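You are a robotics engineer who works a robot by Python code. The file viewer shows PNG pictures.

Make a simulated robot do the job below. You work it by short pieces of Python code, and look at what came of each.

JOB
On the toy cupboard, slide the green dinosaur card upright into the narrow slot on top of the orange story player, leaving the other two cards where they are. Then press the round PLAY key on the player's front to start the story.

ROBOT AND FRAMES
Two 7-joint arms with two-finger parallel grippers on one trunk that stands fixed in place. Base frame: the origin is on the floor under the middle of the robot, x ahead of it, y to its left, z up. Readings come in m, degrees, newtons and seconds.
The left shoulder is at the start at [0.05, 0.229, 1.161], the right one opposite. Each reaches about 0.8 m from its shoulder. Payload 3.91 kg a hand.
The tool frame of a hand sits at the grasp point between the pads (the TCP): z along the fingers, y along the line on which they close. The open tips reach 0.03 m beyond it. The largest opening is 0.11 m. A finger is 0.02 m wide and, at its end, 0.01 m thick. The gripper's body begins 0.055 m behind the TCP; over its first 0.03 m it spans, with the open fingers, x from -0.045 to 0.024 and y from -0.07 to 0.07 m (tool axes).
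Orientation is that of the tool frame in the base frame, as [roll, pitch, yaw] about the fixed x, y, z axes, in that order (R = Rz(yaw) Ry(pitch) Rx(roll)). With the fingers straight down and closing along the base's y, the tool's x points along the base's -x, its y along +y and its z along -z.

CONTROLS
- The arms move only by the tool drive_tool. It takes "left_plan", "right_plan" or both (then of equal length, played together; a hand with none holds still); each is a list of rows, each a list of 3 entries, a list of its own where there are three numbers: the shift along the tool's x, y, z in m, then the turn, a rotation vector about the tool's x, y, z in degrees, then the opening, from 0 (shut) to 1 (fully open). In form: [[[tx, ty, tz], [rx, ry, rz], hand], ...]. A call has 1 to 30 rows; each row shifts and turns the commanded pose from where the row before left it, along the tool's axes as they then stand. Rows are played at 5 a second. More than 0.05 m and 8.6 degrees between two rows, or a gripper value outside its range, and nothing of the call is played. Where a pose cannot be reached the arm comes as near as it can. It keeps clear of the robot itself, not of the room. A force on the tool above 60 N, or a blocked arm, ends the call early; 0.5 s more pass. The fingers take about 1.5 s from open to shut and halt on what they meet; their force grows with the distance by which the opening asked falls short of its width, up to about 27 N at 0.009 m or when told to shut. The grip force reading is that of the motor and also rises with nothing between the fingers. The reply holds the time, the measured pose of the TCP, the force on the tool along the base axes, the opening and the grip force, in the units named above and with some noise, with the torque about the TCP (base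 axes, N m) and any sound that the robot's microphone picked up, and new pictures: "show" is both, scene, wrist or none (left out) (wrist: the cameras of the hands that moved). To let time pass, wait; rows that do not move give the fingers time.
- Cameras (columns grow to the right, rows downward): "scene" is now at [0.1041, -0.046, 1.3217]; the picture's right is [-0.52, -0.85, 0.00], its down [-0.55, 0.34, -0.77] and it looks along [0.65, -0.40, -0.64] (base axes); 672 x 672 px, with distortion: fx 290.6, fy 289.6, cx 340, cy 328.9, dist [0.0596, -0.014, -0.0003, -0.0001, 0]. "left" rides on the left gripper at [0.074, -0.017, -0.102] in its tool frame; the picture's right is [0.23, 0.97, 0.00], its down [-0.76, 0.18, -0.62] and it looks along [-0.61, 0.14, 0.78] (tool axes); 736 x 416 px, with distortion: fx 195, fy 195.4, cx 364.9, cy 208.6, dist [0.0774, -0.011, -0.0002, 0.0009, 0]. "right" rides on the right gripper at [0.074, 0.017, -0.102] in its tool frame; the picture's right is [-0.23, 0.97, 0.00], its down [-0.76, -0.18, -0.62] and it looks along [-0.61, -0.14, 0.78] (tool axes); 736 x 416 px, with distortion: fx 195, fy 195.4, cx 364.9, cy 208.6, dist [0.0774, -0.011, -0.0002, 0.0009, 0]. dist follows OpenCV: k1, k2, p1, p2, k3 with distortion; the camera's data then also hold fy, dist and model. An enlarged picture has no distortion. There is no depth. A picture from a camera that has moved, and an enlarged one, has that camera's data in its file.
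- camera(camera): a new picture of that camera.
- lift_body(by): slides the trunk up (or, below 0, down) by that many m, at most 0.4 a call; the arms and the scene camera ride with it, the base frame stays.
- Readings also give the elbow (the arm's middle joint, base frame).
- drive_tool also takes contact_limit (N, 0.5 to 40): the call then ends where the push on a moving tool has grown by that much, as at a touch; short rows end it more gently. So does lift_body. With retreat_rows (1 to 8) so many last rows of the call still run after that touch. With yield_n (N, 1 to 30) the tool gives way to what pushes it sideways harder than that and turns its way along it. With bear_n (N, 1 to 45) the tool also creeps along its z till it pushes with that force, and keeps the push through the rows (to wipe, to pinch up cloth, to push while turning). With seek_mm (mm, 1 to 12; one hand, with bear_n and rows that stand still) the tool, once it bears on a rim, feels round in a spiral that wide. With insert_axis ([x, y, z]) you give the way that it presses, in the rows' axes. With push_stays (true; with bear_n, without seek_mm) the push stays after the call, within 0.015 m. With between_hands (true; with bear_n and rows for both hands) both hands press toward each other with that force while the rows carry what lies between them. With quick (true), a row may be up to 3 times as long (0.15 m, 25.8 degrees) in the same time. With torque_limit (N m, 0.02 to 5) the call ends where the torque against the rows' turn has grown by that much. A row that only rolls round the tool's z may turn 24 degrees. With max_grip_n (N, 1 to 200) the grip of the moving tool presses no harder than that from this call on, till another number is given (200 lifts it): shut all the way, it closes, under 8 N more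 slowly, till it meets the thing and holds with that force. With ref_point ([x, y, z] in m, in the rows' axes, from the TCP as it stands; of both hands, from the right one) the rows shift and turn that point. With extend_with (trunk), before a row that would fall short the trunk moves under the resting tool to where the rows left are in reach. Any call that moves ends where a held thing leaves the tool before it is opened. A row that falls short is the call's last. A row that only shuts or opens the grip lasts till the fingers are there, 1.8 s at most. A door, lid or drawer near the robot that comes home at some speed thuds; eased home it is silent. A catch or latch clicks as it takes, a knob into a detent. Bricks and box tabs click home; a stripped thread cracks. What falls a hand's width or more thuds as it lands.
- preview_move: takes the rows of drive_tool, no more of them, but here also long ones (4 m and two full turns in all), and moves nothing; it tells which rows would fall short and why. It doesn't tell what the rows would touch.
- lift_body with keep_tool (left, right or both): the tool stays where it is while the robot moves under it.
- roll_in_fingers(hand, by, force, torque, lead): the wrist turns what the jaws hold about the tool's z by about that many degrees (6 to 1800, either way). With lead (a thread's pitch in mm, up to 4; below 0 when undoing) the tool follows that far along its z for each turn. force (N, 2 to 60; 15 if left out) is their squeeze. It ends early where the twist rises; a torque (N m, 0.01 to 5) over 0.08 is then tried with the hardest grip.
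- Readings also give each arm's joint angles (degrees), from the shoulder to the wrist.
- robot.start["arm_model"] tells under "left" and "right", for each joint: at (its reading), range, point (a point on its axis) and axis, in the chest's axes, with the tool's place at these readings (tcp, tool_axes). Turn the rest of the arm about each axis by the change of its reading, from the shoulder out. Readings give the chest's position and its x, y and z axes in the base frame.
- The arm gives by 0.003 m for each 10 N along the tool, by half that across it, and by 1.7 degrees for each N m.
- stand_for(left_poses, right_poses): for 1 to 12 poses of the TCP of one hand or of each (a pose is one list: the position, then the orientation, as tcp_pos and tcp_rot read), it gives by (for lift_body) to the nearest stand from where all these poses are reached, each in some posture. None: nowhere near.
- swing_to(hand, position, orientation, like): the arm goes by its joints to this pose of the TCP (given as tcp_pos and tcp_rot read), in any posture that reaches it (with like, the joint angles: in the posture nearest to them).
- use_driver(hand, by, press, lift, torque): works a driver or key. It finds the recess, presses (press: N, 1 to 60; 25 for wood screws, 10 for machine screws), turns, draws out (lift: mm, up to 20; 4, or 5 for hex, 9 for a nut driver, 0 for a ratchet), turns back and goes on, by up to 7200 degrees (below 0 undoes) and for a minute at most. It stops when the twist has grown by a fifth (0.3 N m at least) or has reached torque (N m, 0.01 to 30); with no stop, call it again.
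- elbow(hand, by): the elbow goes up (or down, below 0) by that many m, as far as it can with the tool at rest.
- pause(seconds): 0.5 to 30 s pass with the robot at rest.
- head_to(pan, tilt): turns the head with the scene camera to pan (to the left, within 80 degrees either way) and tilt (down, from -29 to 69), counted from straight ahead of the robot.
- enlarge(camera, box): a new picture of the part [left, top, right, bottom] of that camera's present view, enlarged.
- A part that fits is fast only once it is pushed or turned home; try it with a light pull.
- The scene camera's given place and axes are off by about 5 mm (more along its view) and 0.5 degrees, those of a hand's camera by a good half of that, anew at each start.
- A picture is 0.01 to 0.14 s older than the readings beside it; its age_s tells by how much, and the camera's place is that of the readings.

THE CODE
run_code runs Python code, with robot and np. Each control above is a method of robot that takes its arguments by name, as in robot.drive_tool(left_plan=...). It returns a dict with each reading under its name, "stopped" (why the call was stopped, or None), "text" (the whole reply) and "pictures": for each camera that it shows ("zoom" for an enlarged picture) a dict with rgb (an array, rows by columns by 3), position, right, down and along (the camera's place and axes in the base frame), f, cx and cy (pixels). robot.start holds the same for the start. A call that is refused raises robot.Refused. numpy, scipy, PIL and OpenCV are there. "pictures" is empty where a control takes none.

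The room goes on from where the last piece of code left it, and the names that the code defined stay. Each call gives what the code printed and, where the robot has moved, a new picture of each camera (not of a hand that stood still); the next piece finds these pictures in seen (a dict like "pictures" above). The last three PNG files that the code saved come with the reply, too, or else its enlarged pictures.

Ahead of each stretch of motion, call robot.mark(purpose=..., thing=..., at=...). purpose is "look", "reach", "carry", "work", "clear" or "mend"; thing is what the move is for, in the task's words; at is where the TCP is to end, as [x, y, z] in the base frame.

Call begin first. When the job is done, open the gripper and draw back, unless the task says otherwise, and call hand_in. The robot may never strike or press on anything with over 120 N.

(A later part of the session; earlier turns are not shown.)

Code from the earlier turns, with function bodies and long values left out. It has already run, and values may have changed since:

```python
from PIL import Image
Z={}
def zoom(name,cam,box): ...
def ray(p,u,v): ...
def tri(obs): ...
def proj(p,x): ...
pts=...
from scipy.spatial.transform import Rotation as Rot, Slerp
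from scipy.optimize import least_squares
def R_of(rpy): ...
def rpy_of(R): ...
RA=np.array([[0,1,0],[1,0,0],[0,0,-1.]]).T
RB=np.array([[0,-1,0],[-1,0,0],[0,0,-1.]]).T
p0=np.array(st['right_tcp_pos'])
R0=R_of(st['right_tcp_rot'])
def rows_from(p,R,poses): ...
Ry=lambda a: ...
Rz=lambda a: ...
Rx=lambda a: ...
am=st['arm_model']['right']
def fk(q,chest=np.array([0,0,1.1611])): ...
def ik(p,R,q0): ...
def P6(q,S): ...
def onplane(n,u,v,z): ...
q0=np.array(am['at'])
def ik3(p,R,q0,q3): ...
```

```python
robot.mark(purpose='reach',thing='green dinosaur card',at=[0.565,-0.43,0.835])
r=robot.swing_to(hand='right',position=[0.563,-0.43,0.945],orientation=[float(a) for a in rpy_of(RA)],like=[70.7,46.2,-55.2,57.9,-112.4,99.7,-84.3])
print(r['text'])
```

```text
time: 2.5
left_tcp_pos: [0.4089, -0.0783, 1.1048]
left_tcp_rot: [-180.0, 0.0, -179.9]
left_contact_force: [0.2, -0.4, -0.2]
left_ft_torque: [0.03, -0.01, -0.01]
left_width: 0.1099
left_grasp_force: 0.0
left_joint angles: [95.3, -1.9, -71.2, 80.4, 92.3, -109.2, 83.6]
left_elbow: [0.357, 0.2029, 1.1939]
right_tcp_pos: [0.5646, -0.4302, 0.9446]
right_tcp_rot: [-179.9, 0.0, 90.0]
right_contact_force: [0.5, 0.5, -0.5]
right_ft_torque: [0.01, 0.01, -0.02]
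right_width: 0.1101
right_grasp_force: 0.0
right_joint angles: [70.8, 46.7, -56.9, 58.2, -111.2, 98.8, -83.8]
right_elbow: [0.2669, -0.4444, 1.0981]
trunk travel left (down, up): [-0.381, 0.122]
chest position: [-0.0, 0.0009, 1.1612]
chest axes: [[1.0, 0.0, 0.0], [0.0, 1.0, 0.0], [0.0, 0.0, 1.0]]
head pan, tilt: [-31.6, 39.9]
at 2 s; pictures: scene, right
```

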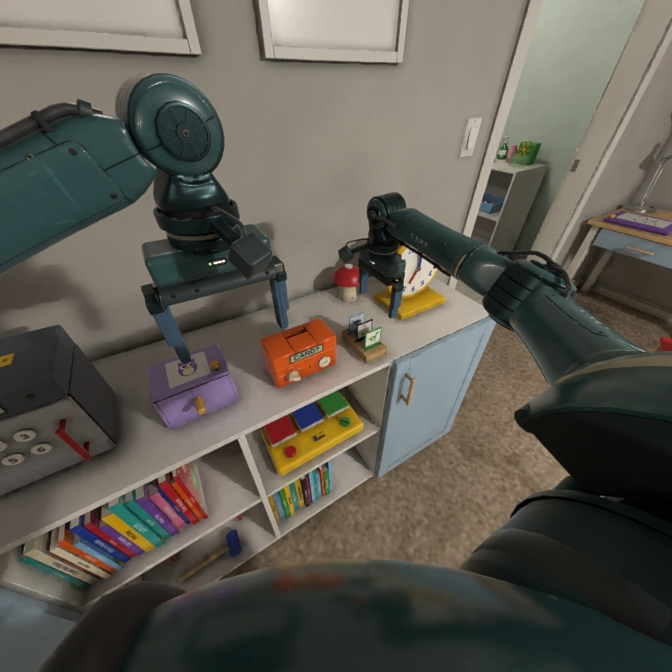

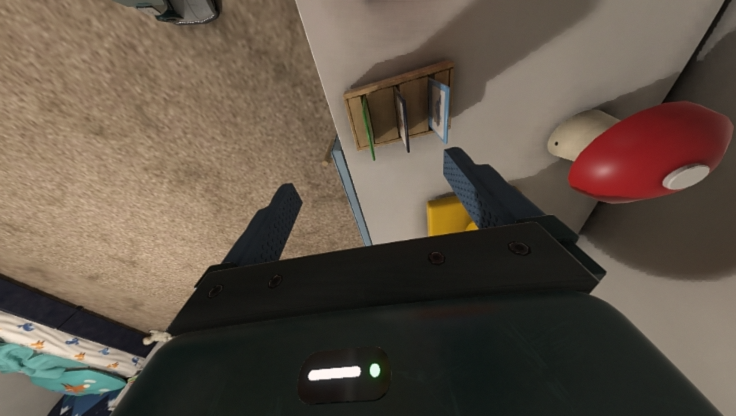

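```python
last=r
zoom('r1_card','right',[335,55,465,170])
zoom('r1_fing','right',[260,130,490,230])
zoom('s1','scene',[335,260,435,360])
for n in ('r1_card','s1'):
    print({a:b for a,b in Z[n].items() if a!='rgb'})
for k in ('g_TL','g_TR','k_TL','k_TR','b_TL','b_TR'):
    print(k,proj(Z['r1_card'],tri(pts[k])[0]))
```

```text
{'position': array([ 0.5797, -0.3568,  1.0473]), 'right': array([ 0.9736, -0.2283, -0.0021]), 'down': array([-0.1774, -0.7621,  0.6226]), 'along': array([-0.1438, -0.6058, -0.7826]), 'f': 741.4, 'cx': 238.5, 'cy': 559.1, 'age_s': 0.046}
{'position': array([ 0.104 , -0.046 ,  1.3207]), 'right': array([-0.524 , -0.8517,  0.    ]), 'down': array([-0.5466,  0.3363, -0.7669]), 'along': array([ 0.6532, -0.4019, -0.6418]), 'f': 1951.8, 'cx': 35.7, 'cy': 462.5, 'age_s': 0.04}
g_TL [225.6271 199.6304]
g_TR [270.5443 375.0502]
k_TL [371.969  161.8424]
k_TR [395.5865 347.6641]
b_TL [526.4365 121.9161]
b_TR [527.0235 319.2056]
at 2 s; pictures: r1_card.png, r1_fing.png, s1.png
```

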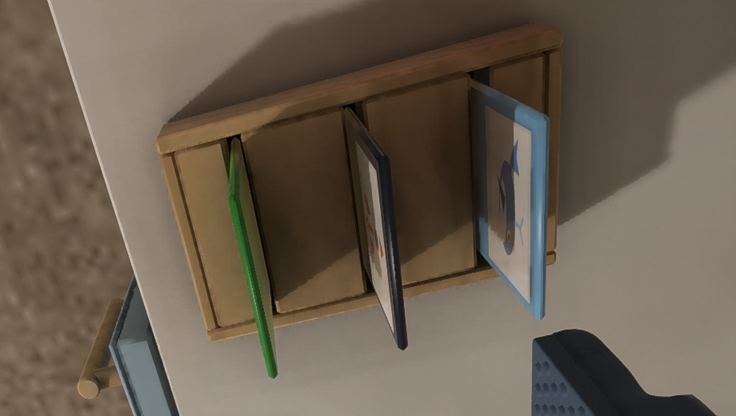

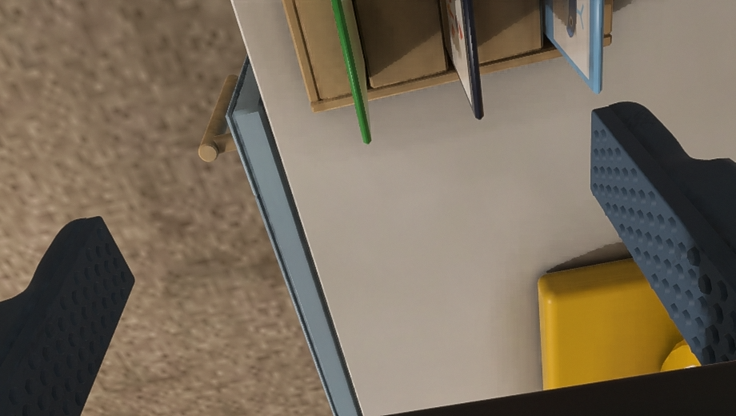

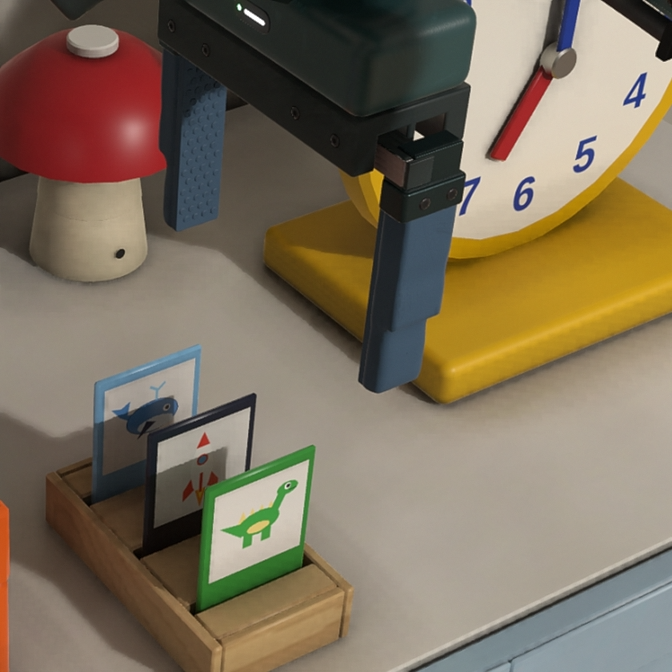

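```python
c=robot.camera(camera='right'); print(c['text'], c.keys()); print(c['pictures']['right']['position'])
pts['g_TL'].append(('r1_card',233,200)); pts['g_TR'].append(('r1_card',273,376))
pts['k_TL'].append(('r1_card',385,160)); pts['k_TR'].append(('r1_card',403,348))
pts['b_TL'].append(('r1_card',543,119)); pts['b_TR'].append(('r1_card',539,318))
def camof(n): return n[0]
def corr(p,e):
    Rm=np.array([p['right'],p['down'],p['along']]).T
    u,_,vt=np.linalg.svd(Rm);Rm=u@vt
    R2=Rm@Rot.from_rotvec(e[3:]).as_matrix()
    q=dict(p);q['position']=np.array(p['position'])+Rm@e[:3];q['right'],q['down'],q['along']=R2.T
    return q
# known points: (pic, u, v, tcp pos, tcp R, tool pt)
T1=(np.array([0.563,-0.4302,0.9446]),RA)
known=[('r1_fing',593,110,T1,(1,0.055)),('r1_fing',591,187,T1,(-1,0.055)),('r1_fing',101,217,T1,(1,-0.055)),('r1_fing',135,279,T1,(-1,-0.055)),
('s1',178,230,T1,(1,0.055)),('s1',216,218,T1,(-1,0.055))]
def BA(verbose=True):
    names=list(pts); X0=np.concatenate([tri(pts[k])[0] for k in names])
    def unpack(x): return {'s':x[0:6],'r':x[6:12],'l':x[12:18]},x[18:20],x[20:].reshape(-1,3)
    def f(x):
        E,g,X=unpack(x);res=[]
        C={n:corr(Z[n],E[camof(n)]) for n in set([o[0] for k in names for o in pts[k]]+[k[0] for k in known])}
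        for k,P in zip(names,X):
            for n,u,v in pts[k]:
                p=C[n];d=(P-p['position'])@p['along']
                res+=list((proj(p,P)-[u,v])*d/p['f']/0.0006)
        for n,u,v,T,(sx,y) in known:
            P=T[0]+T[1]@np.array([sx*(0.01+g[0]),y,0.03+g[1]]);p=C[n];d=(P-p['position'])@p['along']
            res+=list((proj(p,P)-[u,v])*d/p['f']/0.0006)
        res+=list(E['s']/np.r_[.003,.003,.005,[np.radians(.35)]*3])
        for c in 'rl': res+=list(E[c]/np.r_[.002,.002,.003,[np.radians(.22)]*3])
        res+=list(g/0.001)
        return np.array(res)
    s=least_squares(f,np.r_[np.zeros(20),X0],loss='soft_l1',f_scale=2,x_scale=0.001)
    E,g,X=unpack(s.x)
    if verbose:
        print('rms',np.sqrt(np.mean(s.fun**2)),'g',g)
        for c in E: print(c,E[c][:3],np.degrees(E[c][3:]))
        for k,P in zip(names,X): print(k,P)
    return E,dict(zip(names,X))
E,X=BA()
```

```text
taken dict_keys(['stopped', 'text', 'taken', 'pictures'])
[ 0.5797 -0.3568  1.0473]
rms 0.43417720530942205 g [-0.0008 -0.0003]
s [-0.0015 -0.0028  0.0005] [ 0.3052 -0.1565 -0.1845]
r [-0.     -0.0015  0.0041] [-0.1366 -0.1462  0.116 ]
l [ 0.0004 -0.0006 -0.0007] [ 0.0177 -0.04    0.0233]
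g_TL [ 0.5661 -0.4041  0.8312]
g_TR [ 0.5663 -0.4565  0.8296]
gw_TL [ 0.5649 -0.4073  0.8253]
gw_TR [ 0.5646 -0.4532  0.8254]
gw_BL [ 0.5642 -0.4073  0.7802]
gw_BR [ 0.5643 -0.4534  0.78  ]
k_TL [ 0.6062 -0.4042  0.8306]
k_TR [ 0.6062 -0.4567  0.8295]
b_TL [ 0.6457 -0.4041  0.8306]
b_TR [ 0.6457 -0.4565  0.8302]
st_FL_bot [ 0.5409 -0.3947  0.7416]
st_FR_bot [ 0.5413 -0.4652  0.7406]
play [ 0.5753 -0.2852  0.7769]
led [ 0.5806 -0.2455  0.7766]
disp_TR [ 0.5802 -0.2855  0.8389]
disp_BR [ 0.5811 -0.2854  0.8133]
dispi_TR [ 0.58   -0.2831  0.8361]
dispi_BR [ 0.5796 -0.283   0.8165]
slot_R [ 0.6428 -0.2691  0.8398]
slot_L [ 0.6397 -0.212   0.8422]
fb_FR [ 0.5841 -0.2706  0.8411]
fb_FL [ 0.5852 -0.2112  0.8408]
top_FR [ 0.5822 -0.3229  0.8434]
bot_FR [ 0.584  -0.323   0.7412]
at 2 s; pictures: none, as the robot has not moved
```

```python
def ease(t): return t*t*(3-2*t)
def pose_of(r): return np.array(r['right_tcp_pos']),R_of(r['right_tcp_rot'])
def brief(r):
    print('stopped:',r['stopped']); print('\n'.join(l for l in r['text'].split('\n') if not l.startswith('left') and not l.startswith('head') and not l.startswith('trunk') and not l.startswith('chest axes')))
pc=np.array([0.563,-0.43,0.945]);tg=np.array([0.566,-0.4303,0.833])
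N=15
poses=[(pc+(tg-pc)*ease(i/N),RA,max(0.22,1-0.16*i)) for i in range(1,N+1)]
rows=rows_from(pc,RA,poses)
print(robot.preview_move(right_plan=rows)['text'])
robot.mark(purpose='reach',thing='green dinosaur card',at=[float(a) for a in tg])
r=robot.drive_tool(right_plan=rows);brief(r);last=r
zoom('r2_card','right',[310,100,470,240])
zoom('s2','scene',[335,300,405,370])
```

```text
every row is in reach
stopped: None
time: 5.7
right_tcp_pos: [0.5655, -0.429, 0.8325]
right_tcp_rot: [-179.9, 0.1, 89.9]
right_contact_force: [0.1, 0.6, -1.3]
right_ft_torque: [-0.02, 0.0, 0.01]
right_width: 0.0244
right_grasp_force: 0.0
right_joint angles: [62.3, 42.1, -59.3, 49.1, -112.5, 85.2, -87.3]
right_elbow: [0.2695, -0.4245, 1.056]
right joints allow a turn about the tool's z of: [270.0, -80.0]
chest position: [-0.0, 0.0009, 1.1612]
at 6 s; pictures: scene, right, r2_card.png, s2.png
```

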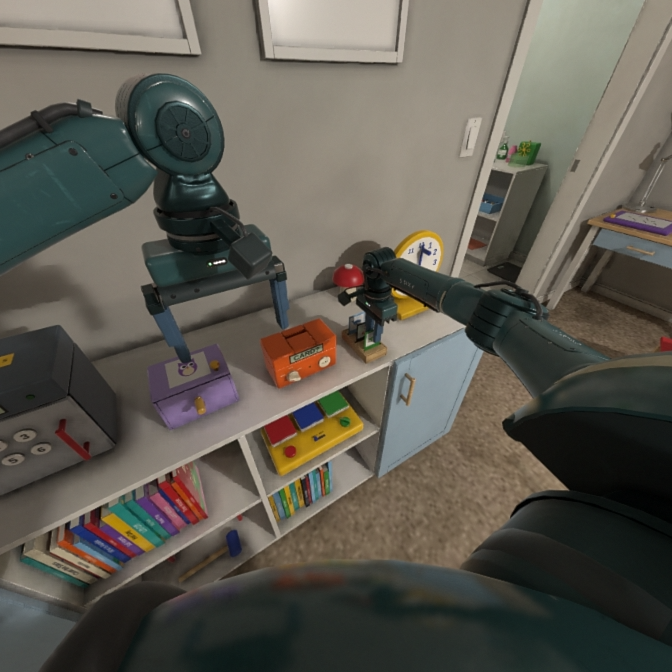

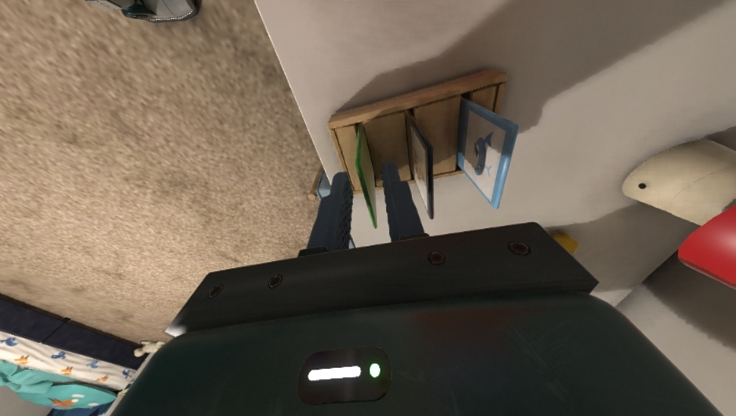

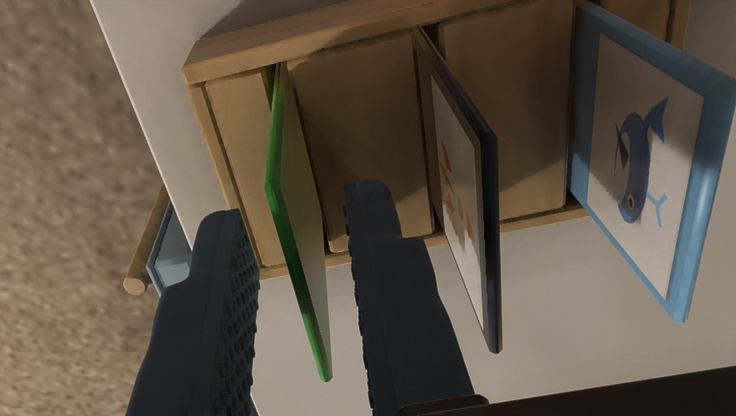

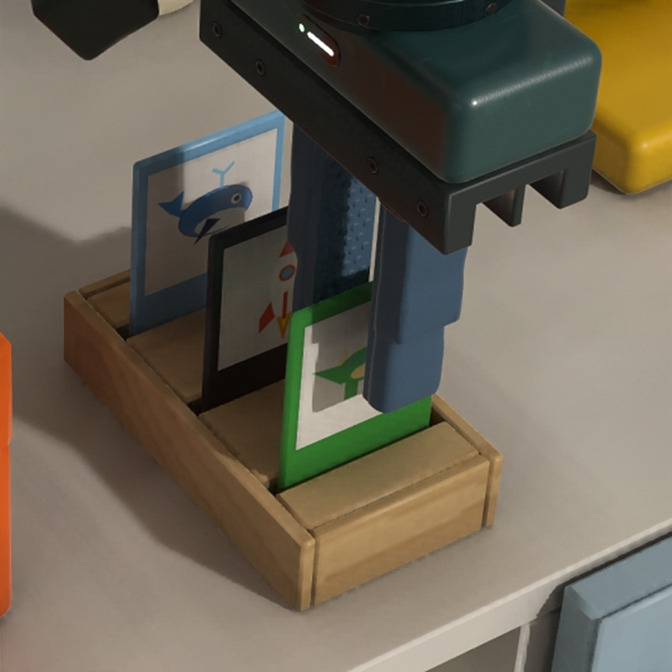

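```python
pts['g_TL'].append(('r2_card',272,186)); pts['g_TR'].append(('r2_card',327,379))
pts['k_TL'].append(('r2_card',490,140)); pts['k_TR'].append(('r2_card',495,351))
pts['b_TR'].append(('r2_card',679,321))
pts['b_TL'].append(('s2',136,163));pts['k_TL'].append(('s2',212,234));pts['g_TL'].append(('s2',292,313))
print(Z['r2_card']['position'])
E,X=BA()
r=robot.drive_tool(right_plan=[[[0,0,0],[0,0,0],0.0]]);brief(r);last=r
zoom('r3_card','right',[310,100,470,240])
zoom('s3','scene',[335,300,405,370])
```

```text
[ 0.5836 -0.3561  0.9355]
rms 0.4504106224842798 g [-0.0008 -0.0003]
s [-0.0016 -0.0032 -0.0002] [ 0.2718 -0.1714 -0.0826]
r [-0.0003 -0.0014  0.0038] [-0.1064 -0.1057  0.2349]
l [ 0.0006 -0.0004 -0.0006] [-0.014  -0.0378  0.0845]
g_TL [ 0.5666 -0.4041  0.8304]
g_TR [ 0.5667 -0.4567  0.8289]
gw_TL [ 0.5652 -0.4072  0.8248]
gw_TR [ 0.5649 -0.4533  0.8248]
gw_BL [ 0.5644 -0.4072  0.7796]
gw_BR [ 0.5645 -0.4533  0.7794]
k_TL [ 0.6066 -0.4043  0.8301]
k_TR [ 0.6065 -0.4568  0.8289]
b_TL [ 0.6461 -0.4041  0.8301]
b_TR [ 0.6462 -0.4567  0.8295]
st_FL_bot [ 0.5412 -0.3945  0.741 ]
st_FR_bot [ 0.5415 -0.465   0.74  ]
play [ 0.5756 -0.2849  0.7767]
led [ 0.5811 -0.2452  0.7763]
disp_TR [ 0.5806 -0.2853  0.8386]
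disp_BR [ 0.5815 -0.2851  0.813 ]
dispi_TR [ 0.5804 -0.283   0.8358]
dispi_BR [ 0.5801 -0.2828  0.8162]
slot_R [ 0.6433 -0.269   0.8395]
slot_L [ 0.6403 -0.2117  0.8421]
fb_FR [ 0.5845 -0.2704  0.8409]
fb_FL [ 0.5857 -0.2109  0.8406]
top_FR [ 0.5826 -0.3227  0.8431]
bot_FR [ 0.5844 -0.3227  0.7408]
stopped: None
time: 6.5
right_tcp_pos: [0.5656, -0.4289, 0.8326]
right_tcp_rot: [-179.9, 0.1, 89.9]
right_contact_force: [-0.2, -0.3, -0.4]
right_mean force: [0.04, 0.13, -0.01]
right_ft_torque: [-0.02, -0.01, -0.01]
right_width: 0.0023
right_grasp_force: 27.1
right_joint angles: [62.3, 42.1, -59.3, 49.1, -112.5, 85.2, -87.3]
right_elbow: [0.2695, -0.4245, 1.056]
right joints allow a turn about the tool's z of: [270.0, -80.0]
chest position: [-0.0, 0.0009, 1.1612]
at 7 s; pictures: scene, right, r3_card.png, s3.png
```

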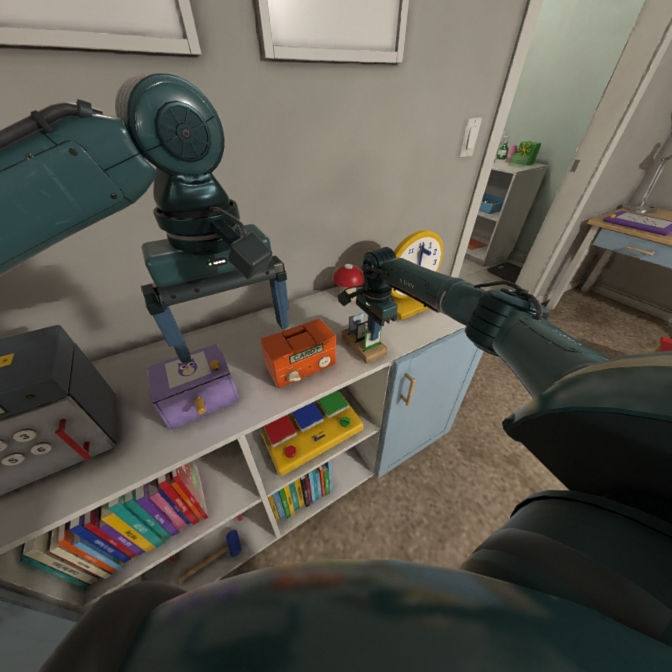

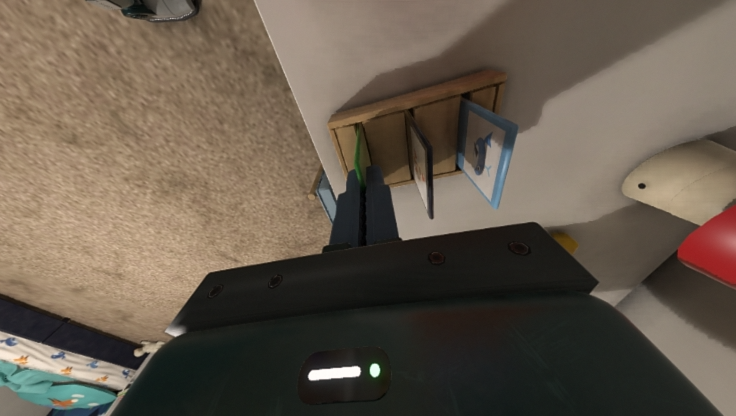

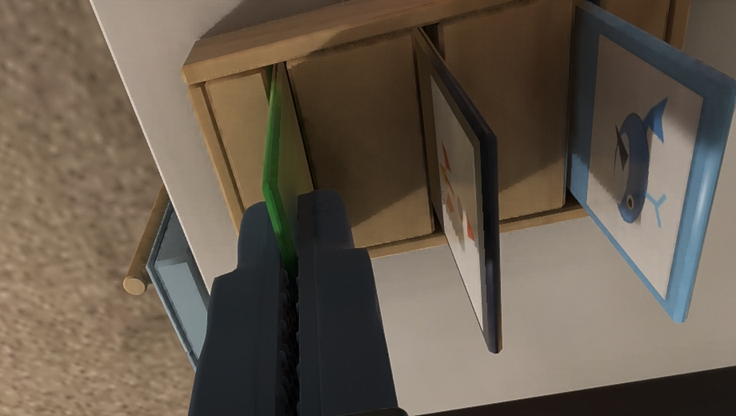

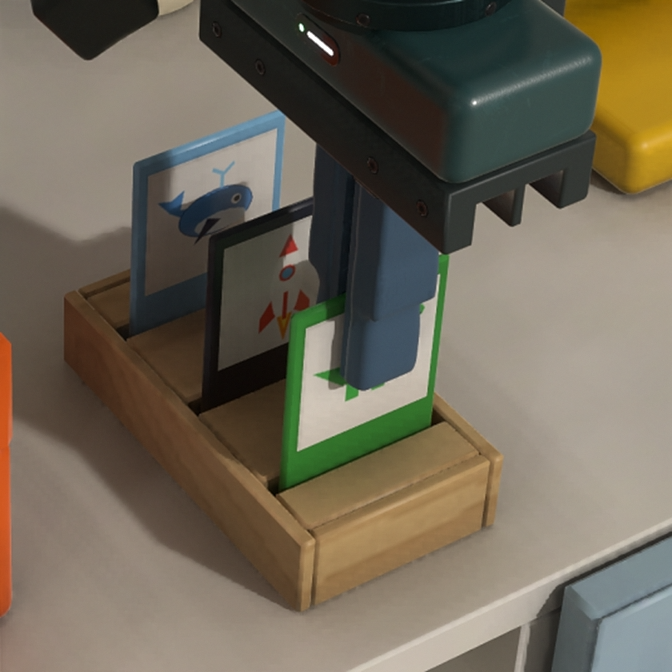

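```python
from scipy.interpolate import BSpline
def bpath(ctrl,N):
    ctrl=np.array(ctrl,float);k=min(3,len(ctrl)-1);n=len(ctrl)
    kn=np.r_[[0]*k,np.linspace(0,1,n-k+1),[1]*k]
    P=BSpline(kn,ctrl,k)(np.linspace(0,1,400));s=np.r_[0,np.cumsum(np.linalg.norm(np.diff(P,axis=0),axis=1))];s/=s[-1]
    ts=[ease(i/N) for i in range(1,N+1)]
    return [np.array([np.interp(t,s,P[:,j]) for j in range(3)]) for t in ts],ts
pc=tg.copy();tg=np.array([0.640,-0.240,0.953])
P,ts=bpath([pc,pc+[0,0,0.06],pc+[0,0,0.11],[0.572,-0.40,0.965],[0.62,-0.29,0.968],tg],22)
print(np.array(P))
rows=rows_from(pc,RA,[(p,RA,0.0) for p in P])
pv=robot.preview_move(right_plan=rows)['text'];print(pv)
if pv.startswith('every'):
    robot.mark(purpose='carry',thing='green dinosaur card',at=[0.640,-0.240,0.895])
    r=robot.drive_tool(right_plan=rows);brief(r);last=r
    zoom('r4','right',[290,70,430,190])
    zoom('s4','scene',[265,290,335,360])
    zoom('l4','left',[225,160,330,240])
```

```text
[[ 0.566  -0.4303  0.8349]
 [ 0.566  -0.4303  0.8403]
 [ 0.566  -0.4303  0.8489]
 [ 0.566  -0.4303  0.8603]
 [ 0.566  -0.4302  0.8742]
 [ 0.5661 -0.43    0.8902]
 [ 0.5662 -0.4293  0.9079]
 [ 0.5666 -0.4271  0.9269]
 [ 0.5682 -0.4197  0.9455]
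 [ 0.5734 -0.403   0.9566]
 [ 0.5806 -0.3836  0.9612]
 [ 0.5885 -0.3639  0.9636]
 [ 0.5966 -0.3446  0.9648]
 [ 0.6044 -0.326   0.9651]
 [ 0.6118 -0.3083  0.9645]
 [ 0.6187 -0.292   0.9631]
 [ 0.6248 -0.2773  0.9613]
 [ 0.63   -0.2646  0.9591]
 [ 0.6342 -0.2543  0.9568]
 [ 0.6374 -0.2465  0.9549]
 [ 0.6393 -0.2417  0.9535]
 [ 0.64   -0.24    0.953 ]]
every row is in reach
stopped: None
time: 11.2
right_tcp_pos: [0.6405, -0.238, 0.9524]
right_tcp_rot: [-179.9, 0.1, 89.9]
right_contact_force: [-0.2, 0.2, -0.4]
right_ft_torque: [0.0, 0.03, 0.02]
right_width: 0.0022
right_grasp_force: 27.2
right_joint angles: [80.3, 17.5, -63.6, 37.3, -114.3, 96.6, -73.5]
right_elbow: [0.3451, -0.303, 1.1166]
right joints allow a turn about the tool's z of: [250.0, -100.0]
chest position: [-0.0, 0.0009, 1.1612]
at 11 s; pictures: scene, right, r4.png, s4.png, l4.png
```

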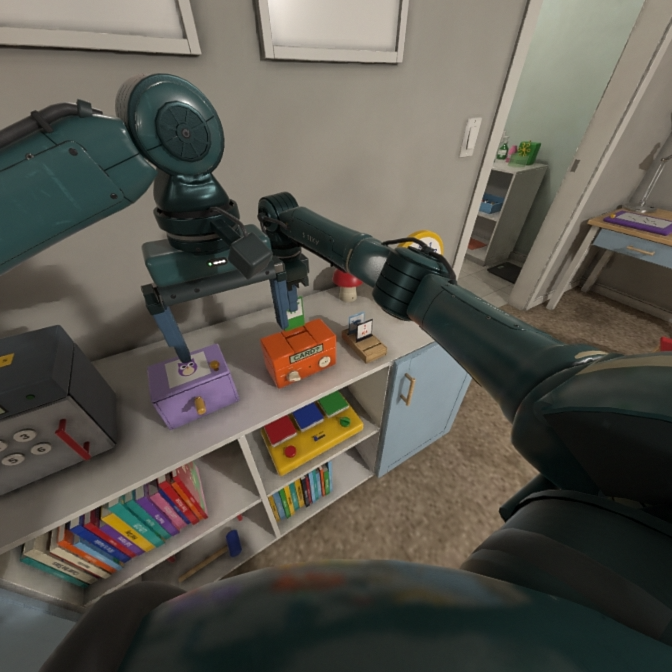

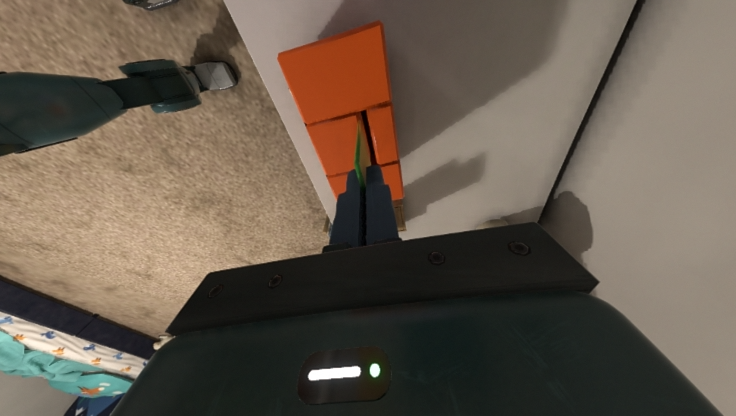

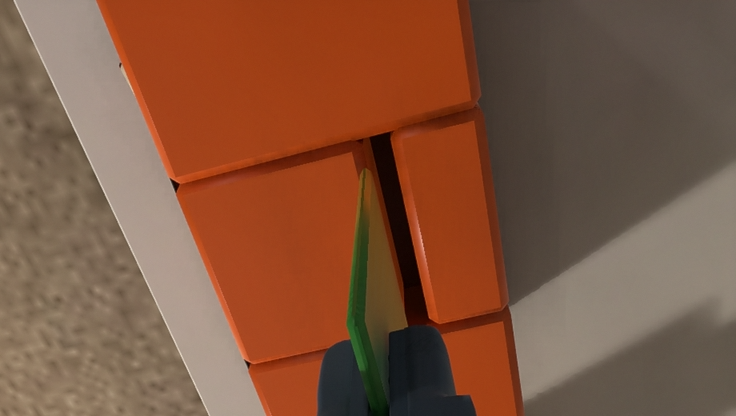

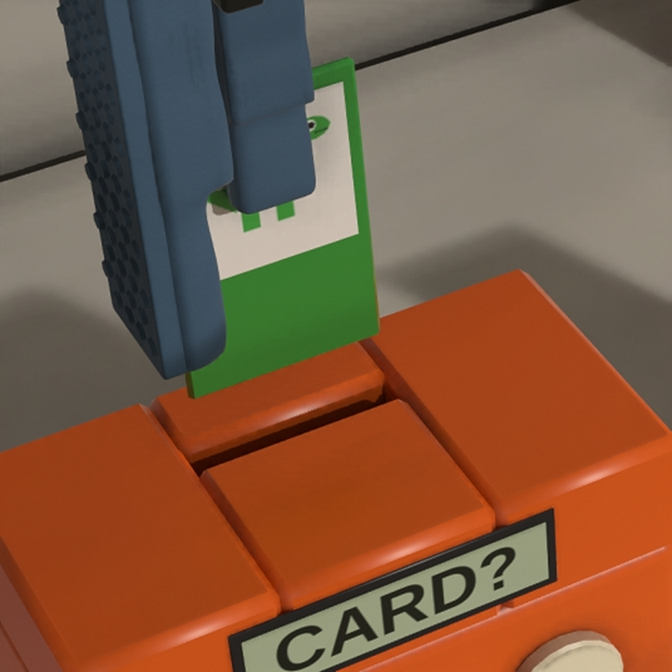

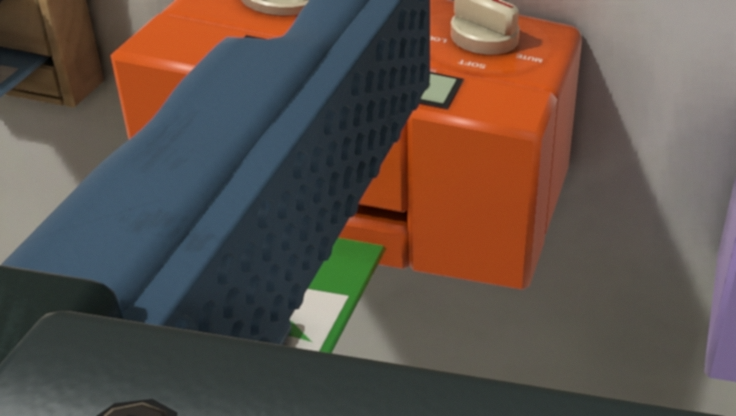

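```python
zoom('r4b','right',[335,100,395,172])
zoom('r4c','right',[270,15,410,130])
zoom('s4b','scene',[277,312,319,354])
for n,box in (('r4b',(250,0,520,416)),):
    im=Image.fromarray(Z[n]['rgb']).crop(box);im=im.resize((im.width*3,im.height*3),Image.BICUBIC)
    a=(np.array(im)/255.)**0.7*255; Image.fromarray(a.astype('uint8')).save('r4b_big.png')
```

```text
at 11 s; pictures: r4c.png, s4b.png, r4b_big.png
```

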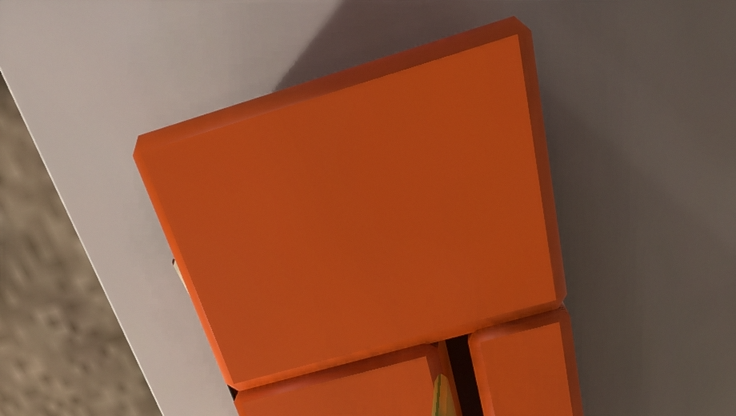

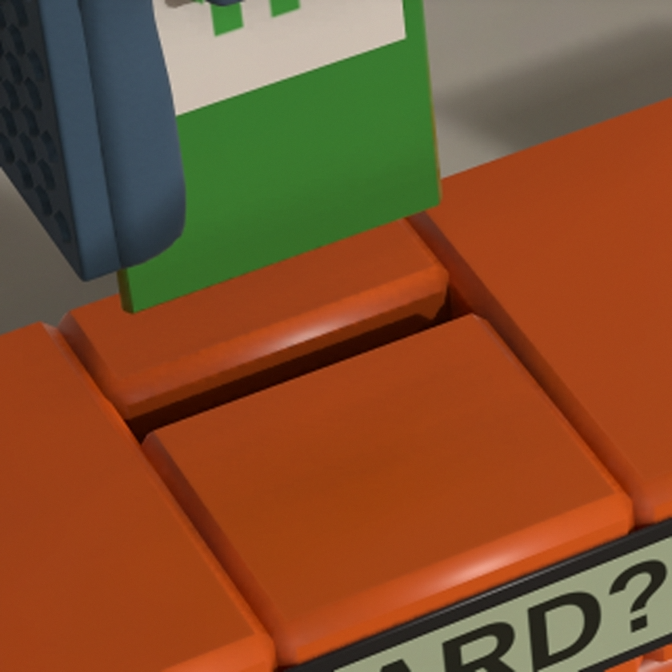

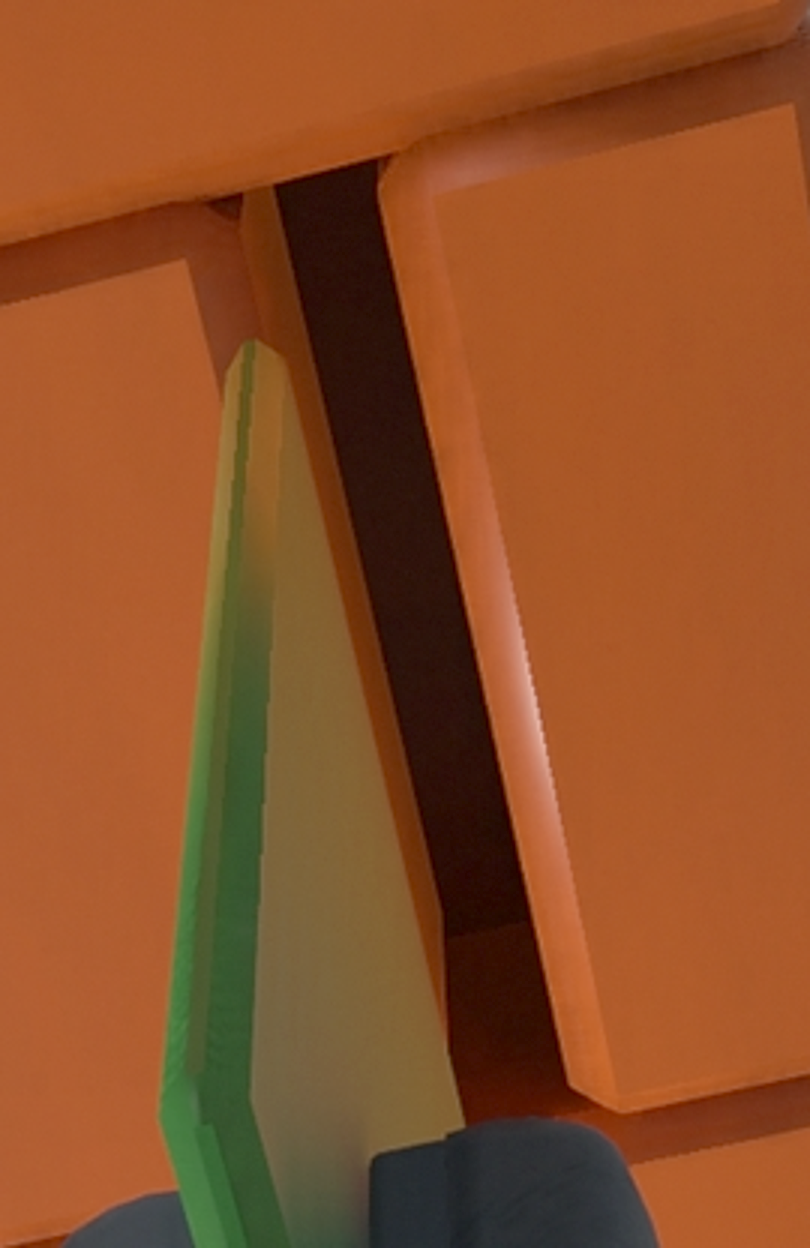

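```python
B=lambda U,V:('r4b',250+(U+.5)/3-.5,(V+.5)/3-.5)
for k in ('slot_R','slot_L','fb_FR','fb_FL'): pts.pop(k,None)
pts.update({
'fb_BL':[B(186,260),('s4b',157,431)],
'bb_FL':[B(434,195),('s4b',127,385)],
'bb_FR':[B(623,1100),('s4b',436,268)],
'bb_BL':[B(792,103),('s4b',70,314)],
'lb_BR':[('r4c',556,297),('s4b',44,323)],
'c_BL':[B(251,342),('s4b',128,310),('l4',384,247)],
})
E,X=BA()
def onpl(n,u,v,ax,val):
    o,d=ray(corr(Z[n],E[n[0]]),u,v);return o+d*(val-o[ax])/d[ax]
zt=np.mean([X[k][2] for k in ('fb_BL','bb_FL','bb_FR','bb_BL','lb_BR')]);print('zt',zt)
for nm,o in (('fb_BL',B(186,260)),('bb_FL',B(434,195)),('bb_FR',B(623,1100)),('bb_BL',B(792,103)),('lb_BL',('r4c',518,35)),('lb_BR',('r4c',556,297)),('s fb_BL',('s4b',157,431)),('s fb_BR',('s4b',472,314))):
    print(nm,onpl(*o,2,zt))
for nm,o in (('wall back L',B(379,195)),('wall back R',B(568,1082)),('wall front L',B(241,228))):
    print(nm,onpl(*o,2,zt-0.003))
xc=X['c_BL'][0]
print('card BL,BR',onpl('s4b',128,310,0,xc),onpl('s4b',440,201,0,xc),'TR',onpl('s4',352,58,0,xc))
print('card back bottom edge',onpl(*B(287,360),2,X['c_BL'][2]),onpl(*B(449,1050),2,X['c_BL'][2]))
print('card top L',onpl(*B(198,1095),1,X['c_BL'][1]))
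print(Z['r4b']['position'])
```

```text
rms 0.45055520947911387 g [-0.0008 -0.0002]
s [-0.0014 -0.0018 -0.0022] [ 0.3442 -0.1971 -0.158 ]
r [-0.0002 -0.0014  0.004 ] [-0.0823 -0.1213  0.2451]
l [ 0.0017 -0.0001 -0.0015] [-0.0081 -0.0416  0.1016]
g_TL [ 0.5667 -0.4042  0.8299]
g_TR [ 0.5666 -0.4568  0.8286]
gw_TL [ 0.5653 -0.4073  0.8244]
gw_TR [ 0.5648 -0.4533  0.8246]
gw_BL [ 0.5645 -0.4073  0.7791]
gw_BR [ 0.5644 -0.4534  0.7791]
k_TL [ 0.6067 -0.4044  0.8297]
k_TR [ 0.6065 -0.4569  0.8286]
b_TL [ 0.6463 -0.4042  0.8297]
b_TR [ 0.6462 -0.4567  0.8293]
st_FL_bot [ 0.5412 -0.3945  0.7403]
st_FR_bot [ 0.5413 -0.4651  0.7396]
play [ 0.5761 -0.2849  0.7755]
led [ 0.5817 -0.245   0.775 ]
disp_TR [ 0.5811 -0.2852  0.8376]
disp_BR [ 0.582  -0.2851  0.8119]
dispi_TR [ 0.5809 -0.2829  0.8348]
dispi_BR [ 0.5806 -0.2827  0.8151]
top_FR [ 0.5829 -0.3228  0.8423]
bot_FR [ 0.5847 -0.3227  0.7397]
fb_BL [ 0.6354 -0.2131  0.8436]
bb_FL [ 0.6495 -0.2137  0.8422]
bb_FR [ 0.6495 -0.2685  0.8432]
bb_BL [ 0.6695 -0.213   0.8431]
lb_BR [ 0.6698 -0.208   0.8429]
c_BL [ 0.6397 -0.2131  0.865 ]
zt 0.8430125533899983
fb_BL [ 0.6353 -0.2132  0.843 ]
bb_FL [ 0.6495 -0.2132  0.843 ]
bb_FR [ 0.6495 -0.269   0.843 ]
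bb_BL [ 0.6695 -0.2132  0.843 ]
lb_BL [ 0.6699 -0.1585  0.843 ]
lb_BR [ 0.6698 -0.2077  0.843 ]
s fb_BL [ 0.6361 -0.2135  0.843 ]
s fb_BR [ 0.636 -0.268  0.843]
wall back L [ 0.6464 -0.2131  0.84  ]
wall back R [ 0.6461 -0.2684  0.84  ]
wall front L [ 0.6385 -0.213   0.84  ]
card BL,BR [ 0.6397 -0.213   0.8653] [ 0.6397 -0.266   0.8646] TR [ 0.6397 -0.2661  0.95  ]
card back bottom edge [ 0.6413 -0.214   0.865 ] [ 0.6411 -0.2528  0.865 ]
card top L [ 0.6402 -0.2131  0.9505]
[ 0.6575 -0.1648  1.0571]
at 11 s; pictures: none, as the robot has not moved
```

```python
fl=onpl(*B(490,927),1,-0.2715);print('floor',fl)
D=0.865-fl[2];print(D)
assert 0.05<D<0.075
pc=tg.copy();off=np.array([0.0026,-0.0014,0])
zs=list(np.arange(0.005,D-0.004,0.005));
while zs[-1]<D+0.005: zs.append(zs[-1]+0.0015)
P=[pc+off*min(1,z/0.012)+[0,0,-z] for z in zs];print(len(P))
rows=rows_from(pc,RA,[(p,RA,0.0) for p in P])
pv=robot.preview_move(right_plan=rows)['text'];print(pv)
if pv.startswith('every'):
    robot.mark(purpose='carry',thing='green dinosaur card into the slot of the story player',at=[0.643,-0.2395,float(0.9524-D)])
    r=robot.drive_tool(right_plan=rows,contact_limit=4);brief(r);last=r
    zoom('r5','right',[290,70,430,190])
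    zoom('s5','scene',[258,305,345,392])
```

```text
floor [ 0.6412 -0.2715  0.8052]
0.05975212768741711
18
every row is in reach
stopped: stopped in row 14 (right hand): the force on the tool changed by as much as was asked; the commanded pose now lies on the row's line, as far along as the tool got
time: 14.5
right_tcp_pos: [0.6412, -0.2405, 0.8984]
right_tcp_rot: [-179.9, 0.1, 89.9]
right_contact_force: [-0.1, -0.2, 1.0]
right_ft_torque: [0.01, 0.01, -0.03]
right_width: 0.0022
right_grasp_force: 27.2
right_joint angles: [76.3, 15.7, -65.0, 32.5, -114.8, 90.1, -75.9]
right_elbow: [0.3449, -0.2952, 1.0971]
right joints allow a turn about the tool's z of: [250.0, -90.0]
chest position: [-0.0001, 0.0009, 1.1611]
stopped in row 14 (right hand): the force on the tool changed by as much as was asked; the commanded pose now lies on the row's line, as far along as the tool got
at 15 s; pictures: scene, right, r5.png, s5.png
```

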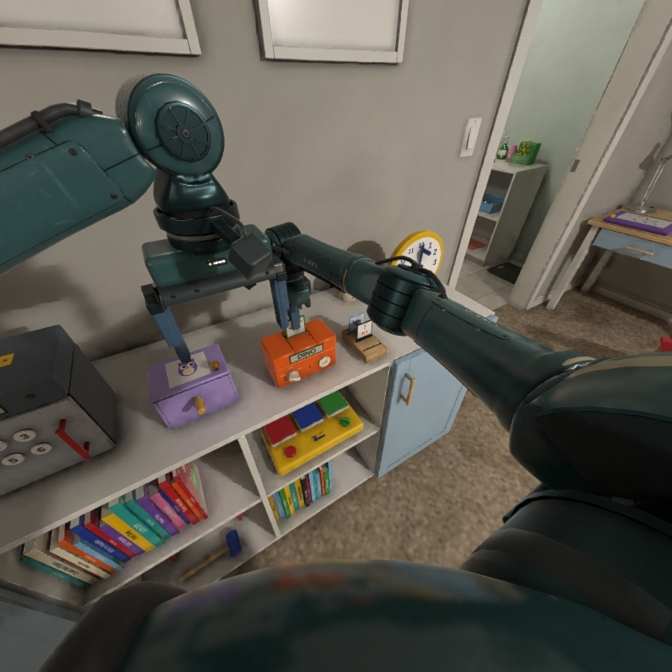

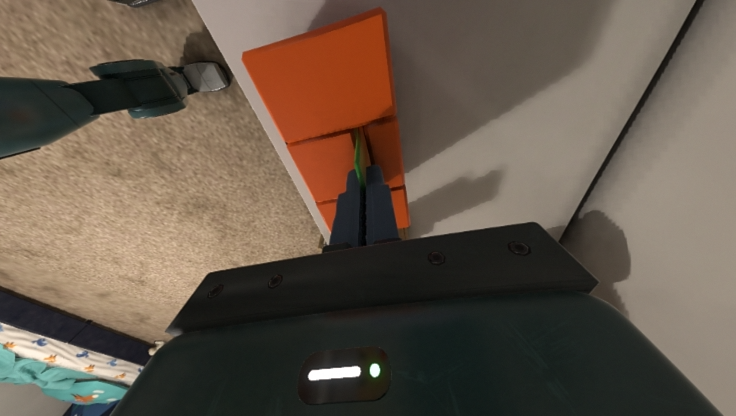

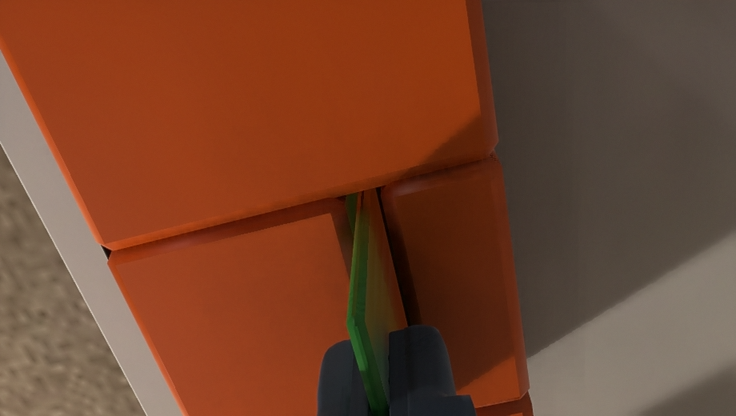

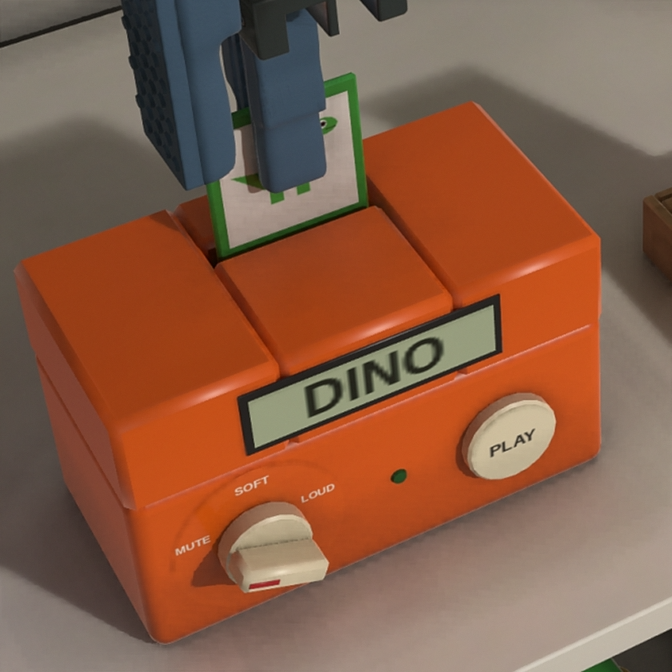

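```python
print('seam',onpl('s5',590,326,0,0.583),onpl('s5',140,506,0,0.583))
print('key',onpl('s5',512,443,0,0.576),onpl('s5',467,458,0,0.576),onpl('s5',556,428,0,0.576))
pm,Rm_=pose_of(last)
PIT=40;Rp=Ry(-PIT)@RA
pre=np.array([0.535,-0.285,0.7935])
P,ts=bpath([pm,pm+[0,0,0.035],pm+[0,0,0.062],[0.60,-0.258,0.955],[0.535,-0.282,0.905],[0.515,-0.285,0.82],pre],22)
poses=[(pm,RA,0.2)]*3
for p,t in zip(P,ts):
    a=ease(np.clip((t-0.2)/0.75,0,1))
    poses.append((p,Ry(-PIT*a)@RA,0.2 if t<0.3 else 0.0))
for p,S,g in poses: print(p,'tip',p+S@[0,0.01+g*0.055,0.03],g)
rows=rows_from(pm,RA,poses)
print(robot.preview_move(right_plan=rows)['text'])
```

```text
seam [ 0.583  -0.3197  0.8054] [ 0.583  -0.1591  0.8081]
key [ 0.576  -0.2846  0.7741] [ 0.576  -0.2675  0.7762] [ 0.576  -0.3017  0.7722]
[ 0.6412 -0.2405  0.8984] tip [ 0.6622 -0.2405  0.8684] 0.2
[ 0.6412 -0.2405  0.8984] tip [ 0.6622 -0.2405  0.8684] 0.2
[ 0.6412 -0.2405  0.8984] tip [ 0.6622 -0.2405  0.8684] 0.2
[ 0.6412 -0.2405  0.9001] tip [ 0.6622 -0.2405  0.8701] 0.2
[ 0.6412 -0.2405  0.9051] tip [ 0.6622 -0.2405  0.8751] 0.2
[ 0.6412 -0.2405  0.9129] tip [ 0.6622 -0.2405  0.8829] 0.2
[ 0.641  -0.2406  0.9233] tip [ 0.662  -0.2406  0.8933] 0.2
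[ 0.6404 -0.2408  0.9359] tip [ 0.6614 -0.2408  0.9059] 0.2
[ 0.6368 -0.2424  0.9499] tip [ 0.6578 -0.2424  0.9199] 0.2
[ 0.6237 -0.2479  0.9561] tip [ 0.6449 -0.2479  0.9262] 0.2
[ 0.6079 -0.2544  0.9529] tip [ 0.6189 -0.2544  0.9232] 0.0
[ 0.5921 -0.2606  0.9454] tip [ 0.6047 -0.2606  0.9164] 0.0
[ 0.577  -0.2663  0.9354] tip [ 0.5916 -0.2663  0.9073] 0.0
[ 0.5631 -0.2714  0.9228] tip [ 0.58   -0.2714  0.8962] 0.0
[ 0.5509 -0.2756  0.9083] tip [ 0.5703 -0.2756  0.8833] 0.0
[ 0.5409 -0.2787  0.8923] tip [ 0.5626 -0.2787  0.8692] 0.0
[ 0.5332 -0.2809  0.8757] tip [ 0.5568 -0.2809  0.8545] 0.0
[ 0.5278 -0.2825  0.8591] tip [ 0.5528 -0.2825  0.8397] 0.0
[ 0.5247 -0.2836  0.8433] tip [ 0.5506 -0.2836  0.8252] 0.0
[ 0.5239 -0.2843  0.8287] tip [ 0.5504 -0.2843  0.8116] 0.0
[ 0.5252 -0.2847  0.8162] tip [ 0.5521 -0.2847  0.7995] 0.0
[ 0.528  -0.2849  0.8062] tip [ 0.555  -0.2849  0.7896] 0.0
[ 0.5314 -0.285   0.7991] tip [ 0.5583 -0.285   0.7825] 0.0
[ 0.534  -0.285   0.7949] tip [ 0.5609 -0.285   0.7783] 0.0
[ 0.535  -0.285   0.7935] tip [ 0.5619 -0.285   0.7769] 0.0
every row is in reach
at 15 s; pictures: scene
```

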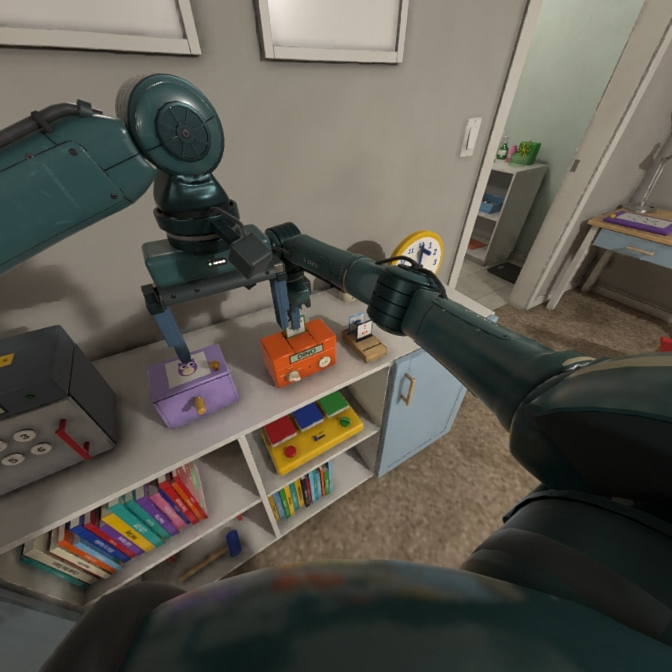

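```python
robot.mark(purpose='clear',thing='green dinosaur card',at=[float(a) for a in pm])
r=robot.drive_tool(right_plan=[[[0,0,0],[0,0,0],0.22]]);brief(r);last=r
zoom('r6','right',[290,90,430,230])
zoom('s6','scene',[258,305,345,392])
```

```text
stopped: None
time: 15.3
right_tcp_pos: [0.6412, -0.2405, 0.8983]
right_tcp_rot: [-179.9, 0.1, 89.9]
right_contact_force: [0.0, 0.2, -0.7]
right_mean force: [-0.07, -0.04, 0.17]
right_ft_torque: [0.01, 0.02, -0.01]
right_width: 0.0245
right_grasp_force: 0.1
right_joint angles: [76.3, 15.7, -65.0, 32.5, -114.8, 90.1, -75.9]
right_elbow: [0.3449, -0.2952, 1.0971]
right joints allow a turn about the tool's z of: [250.0, -90.0]
chest position: [-0.0, 0.0009, 1.1612]
at 15 s; pictures: scene, right, r6.png, s6.png
```

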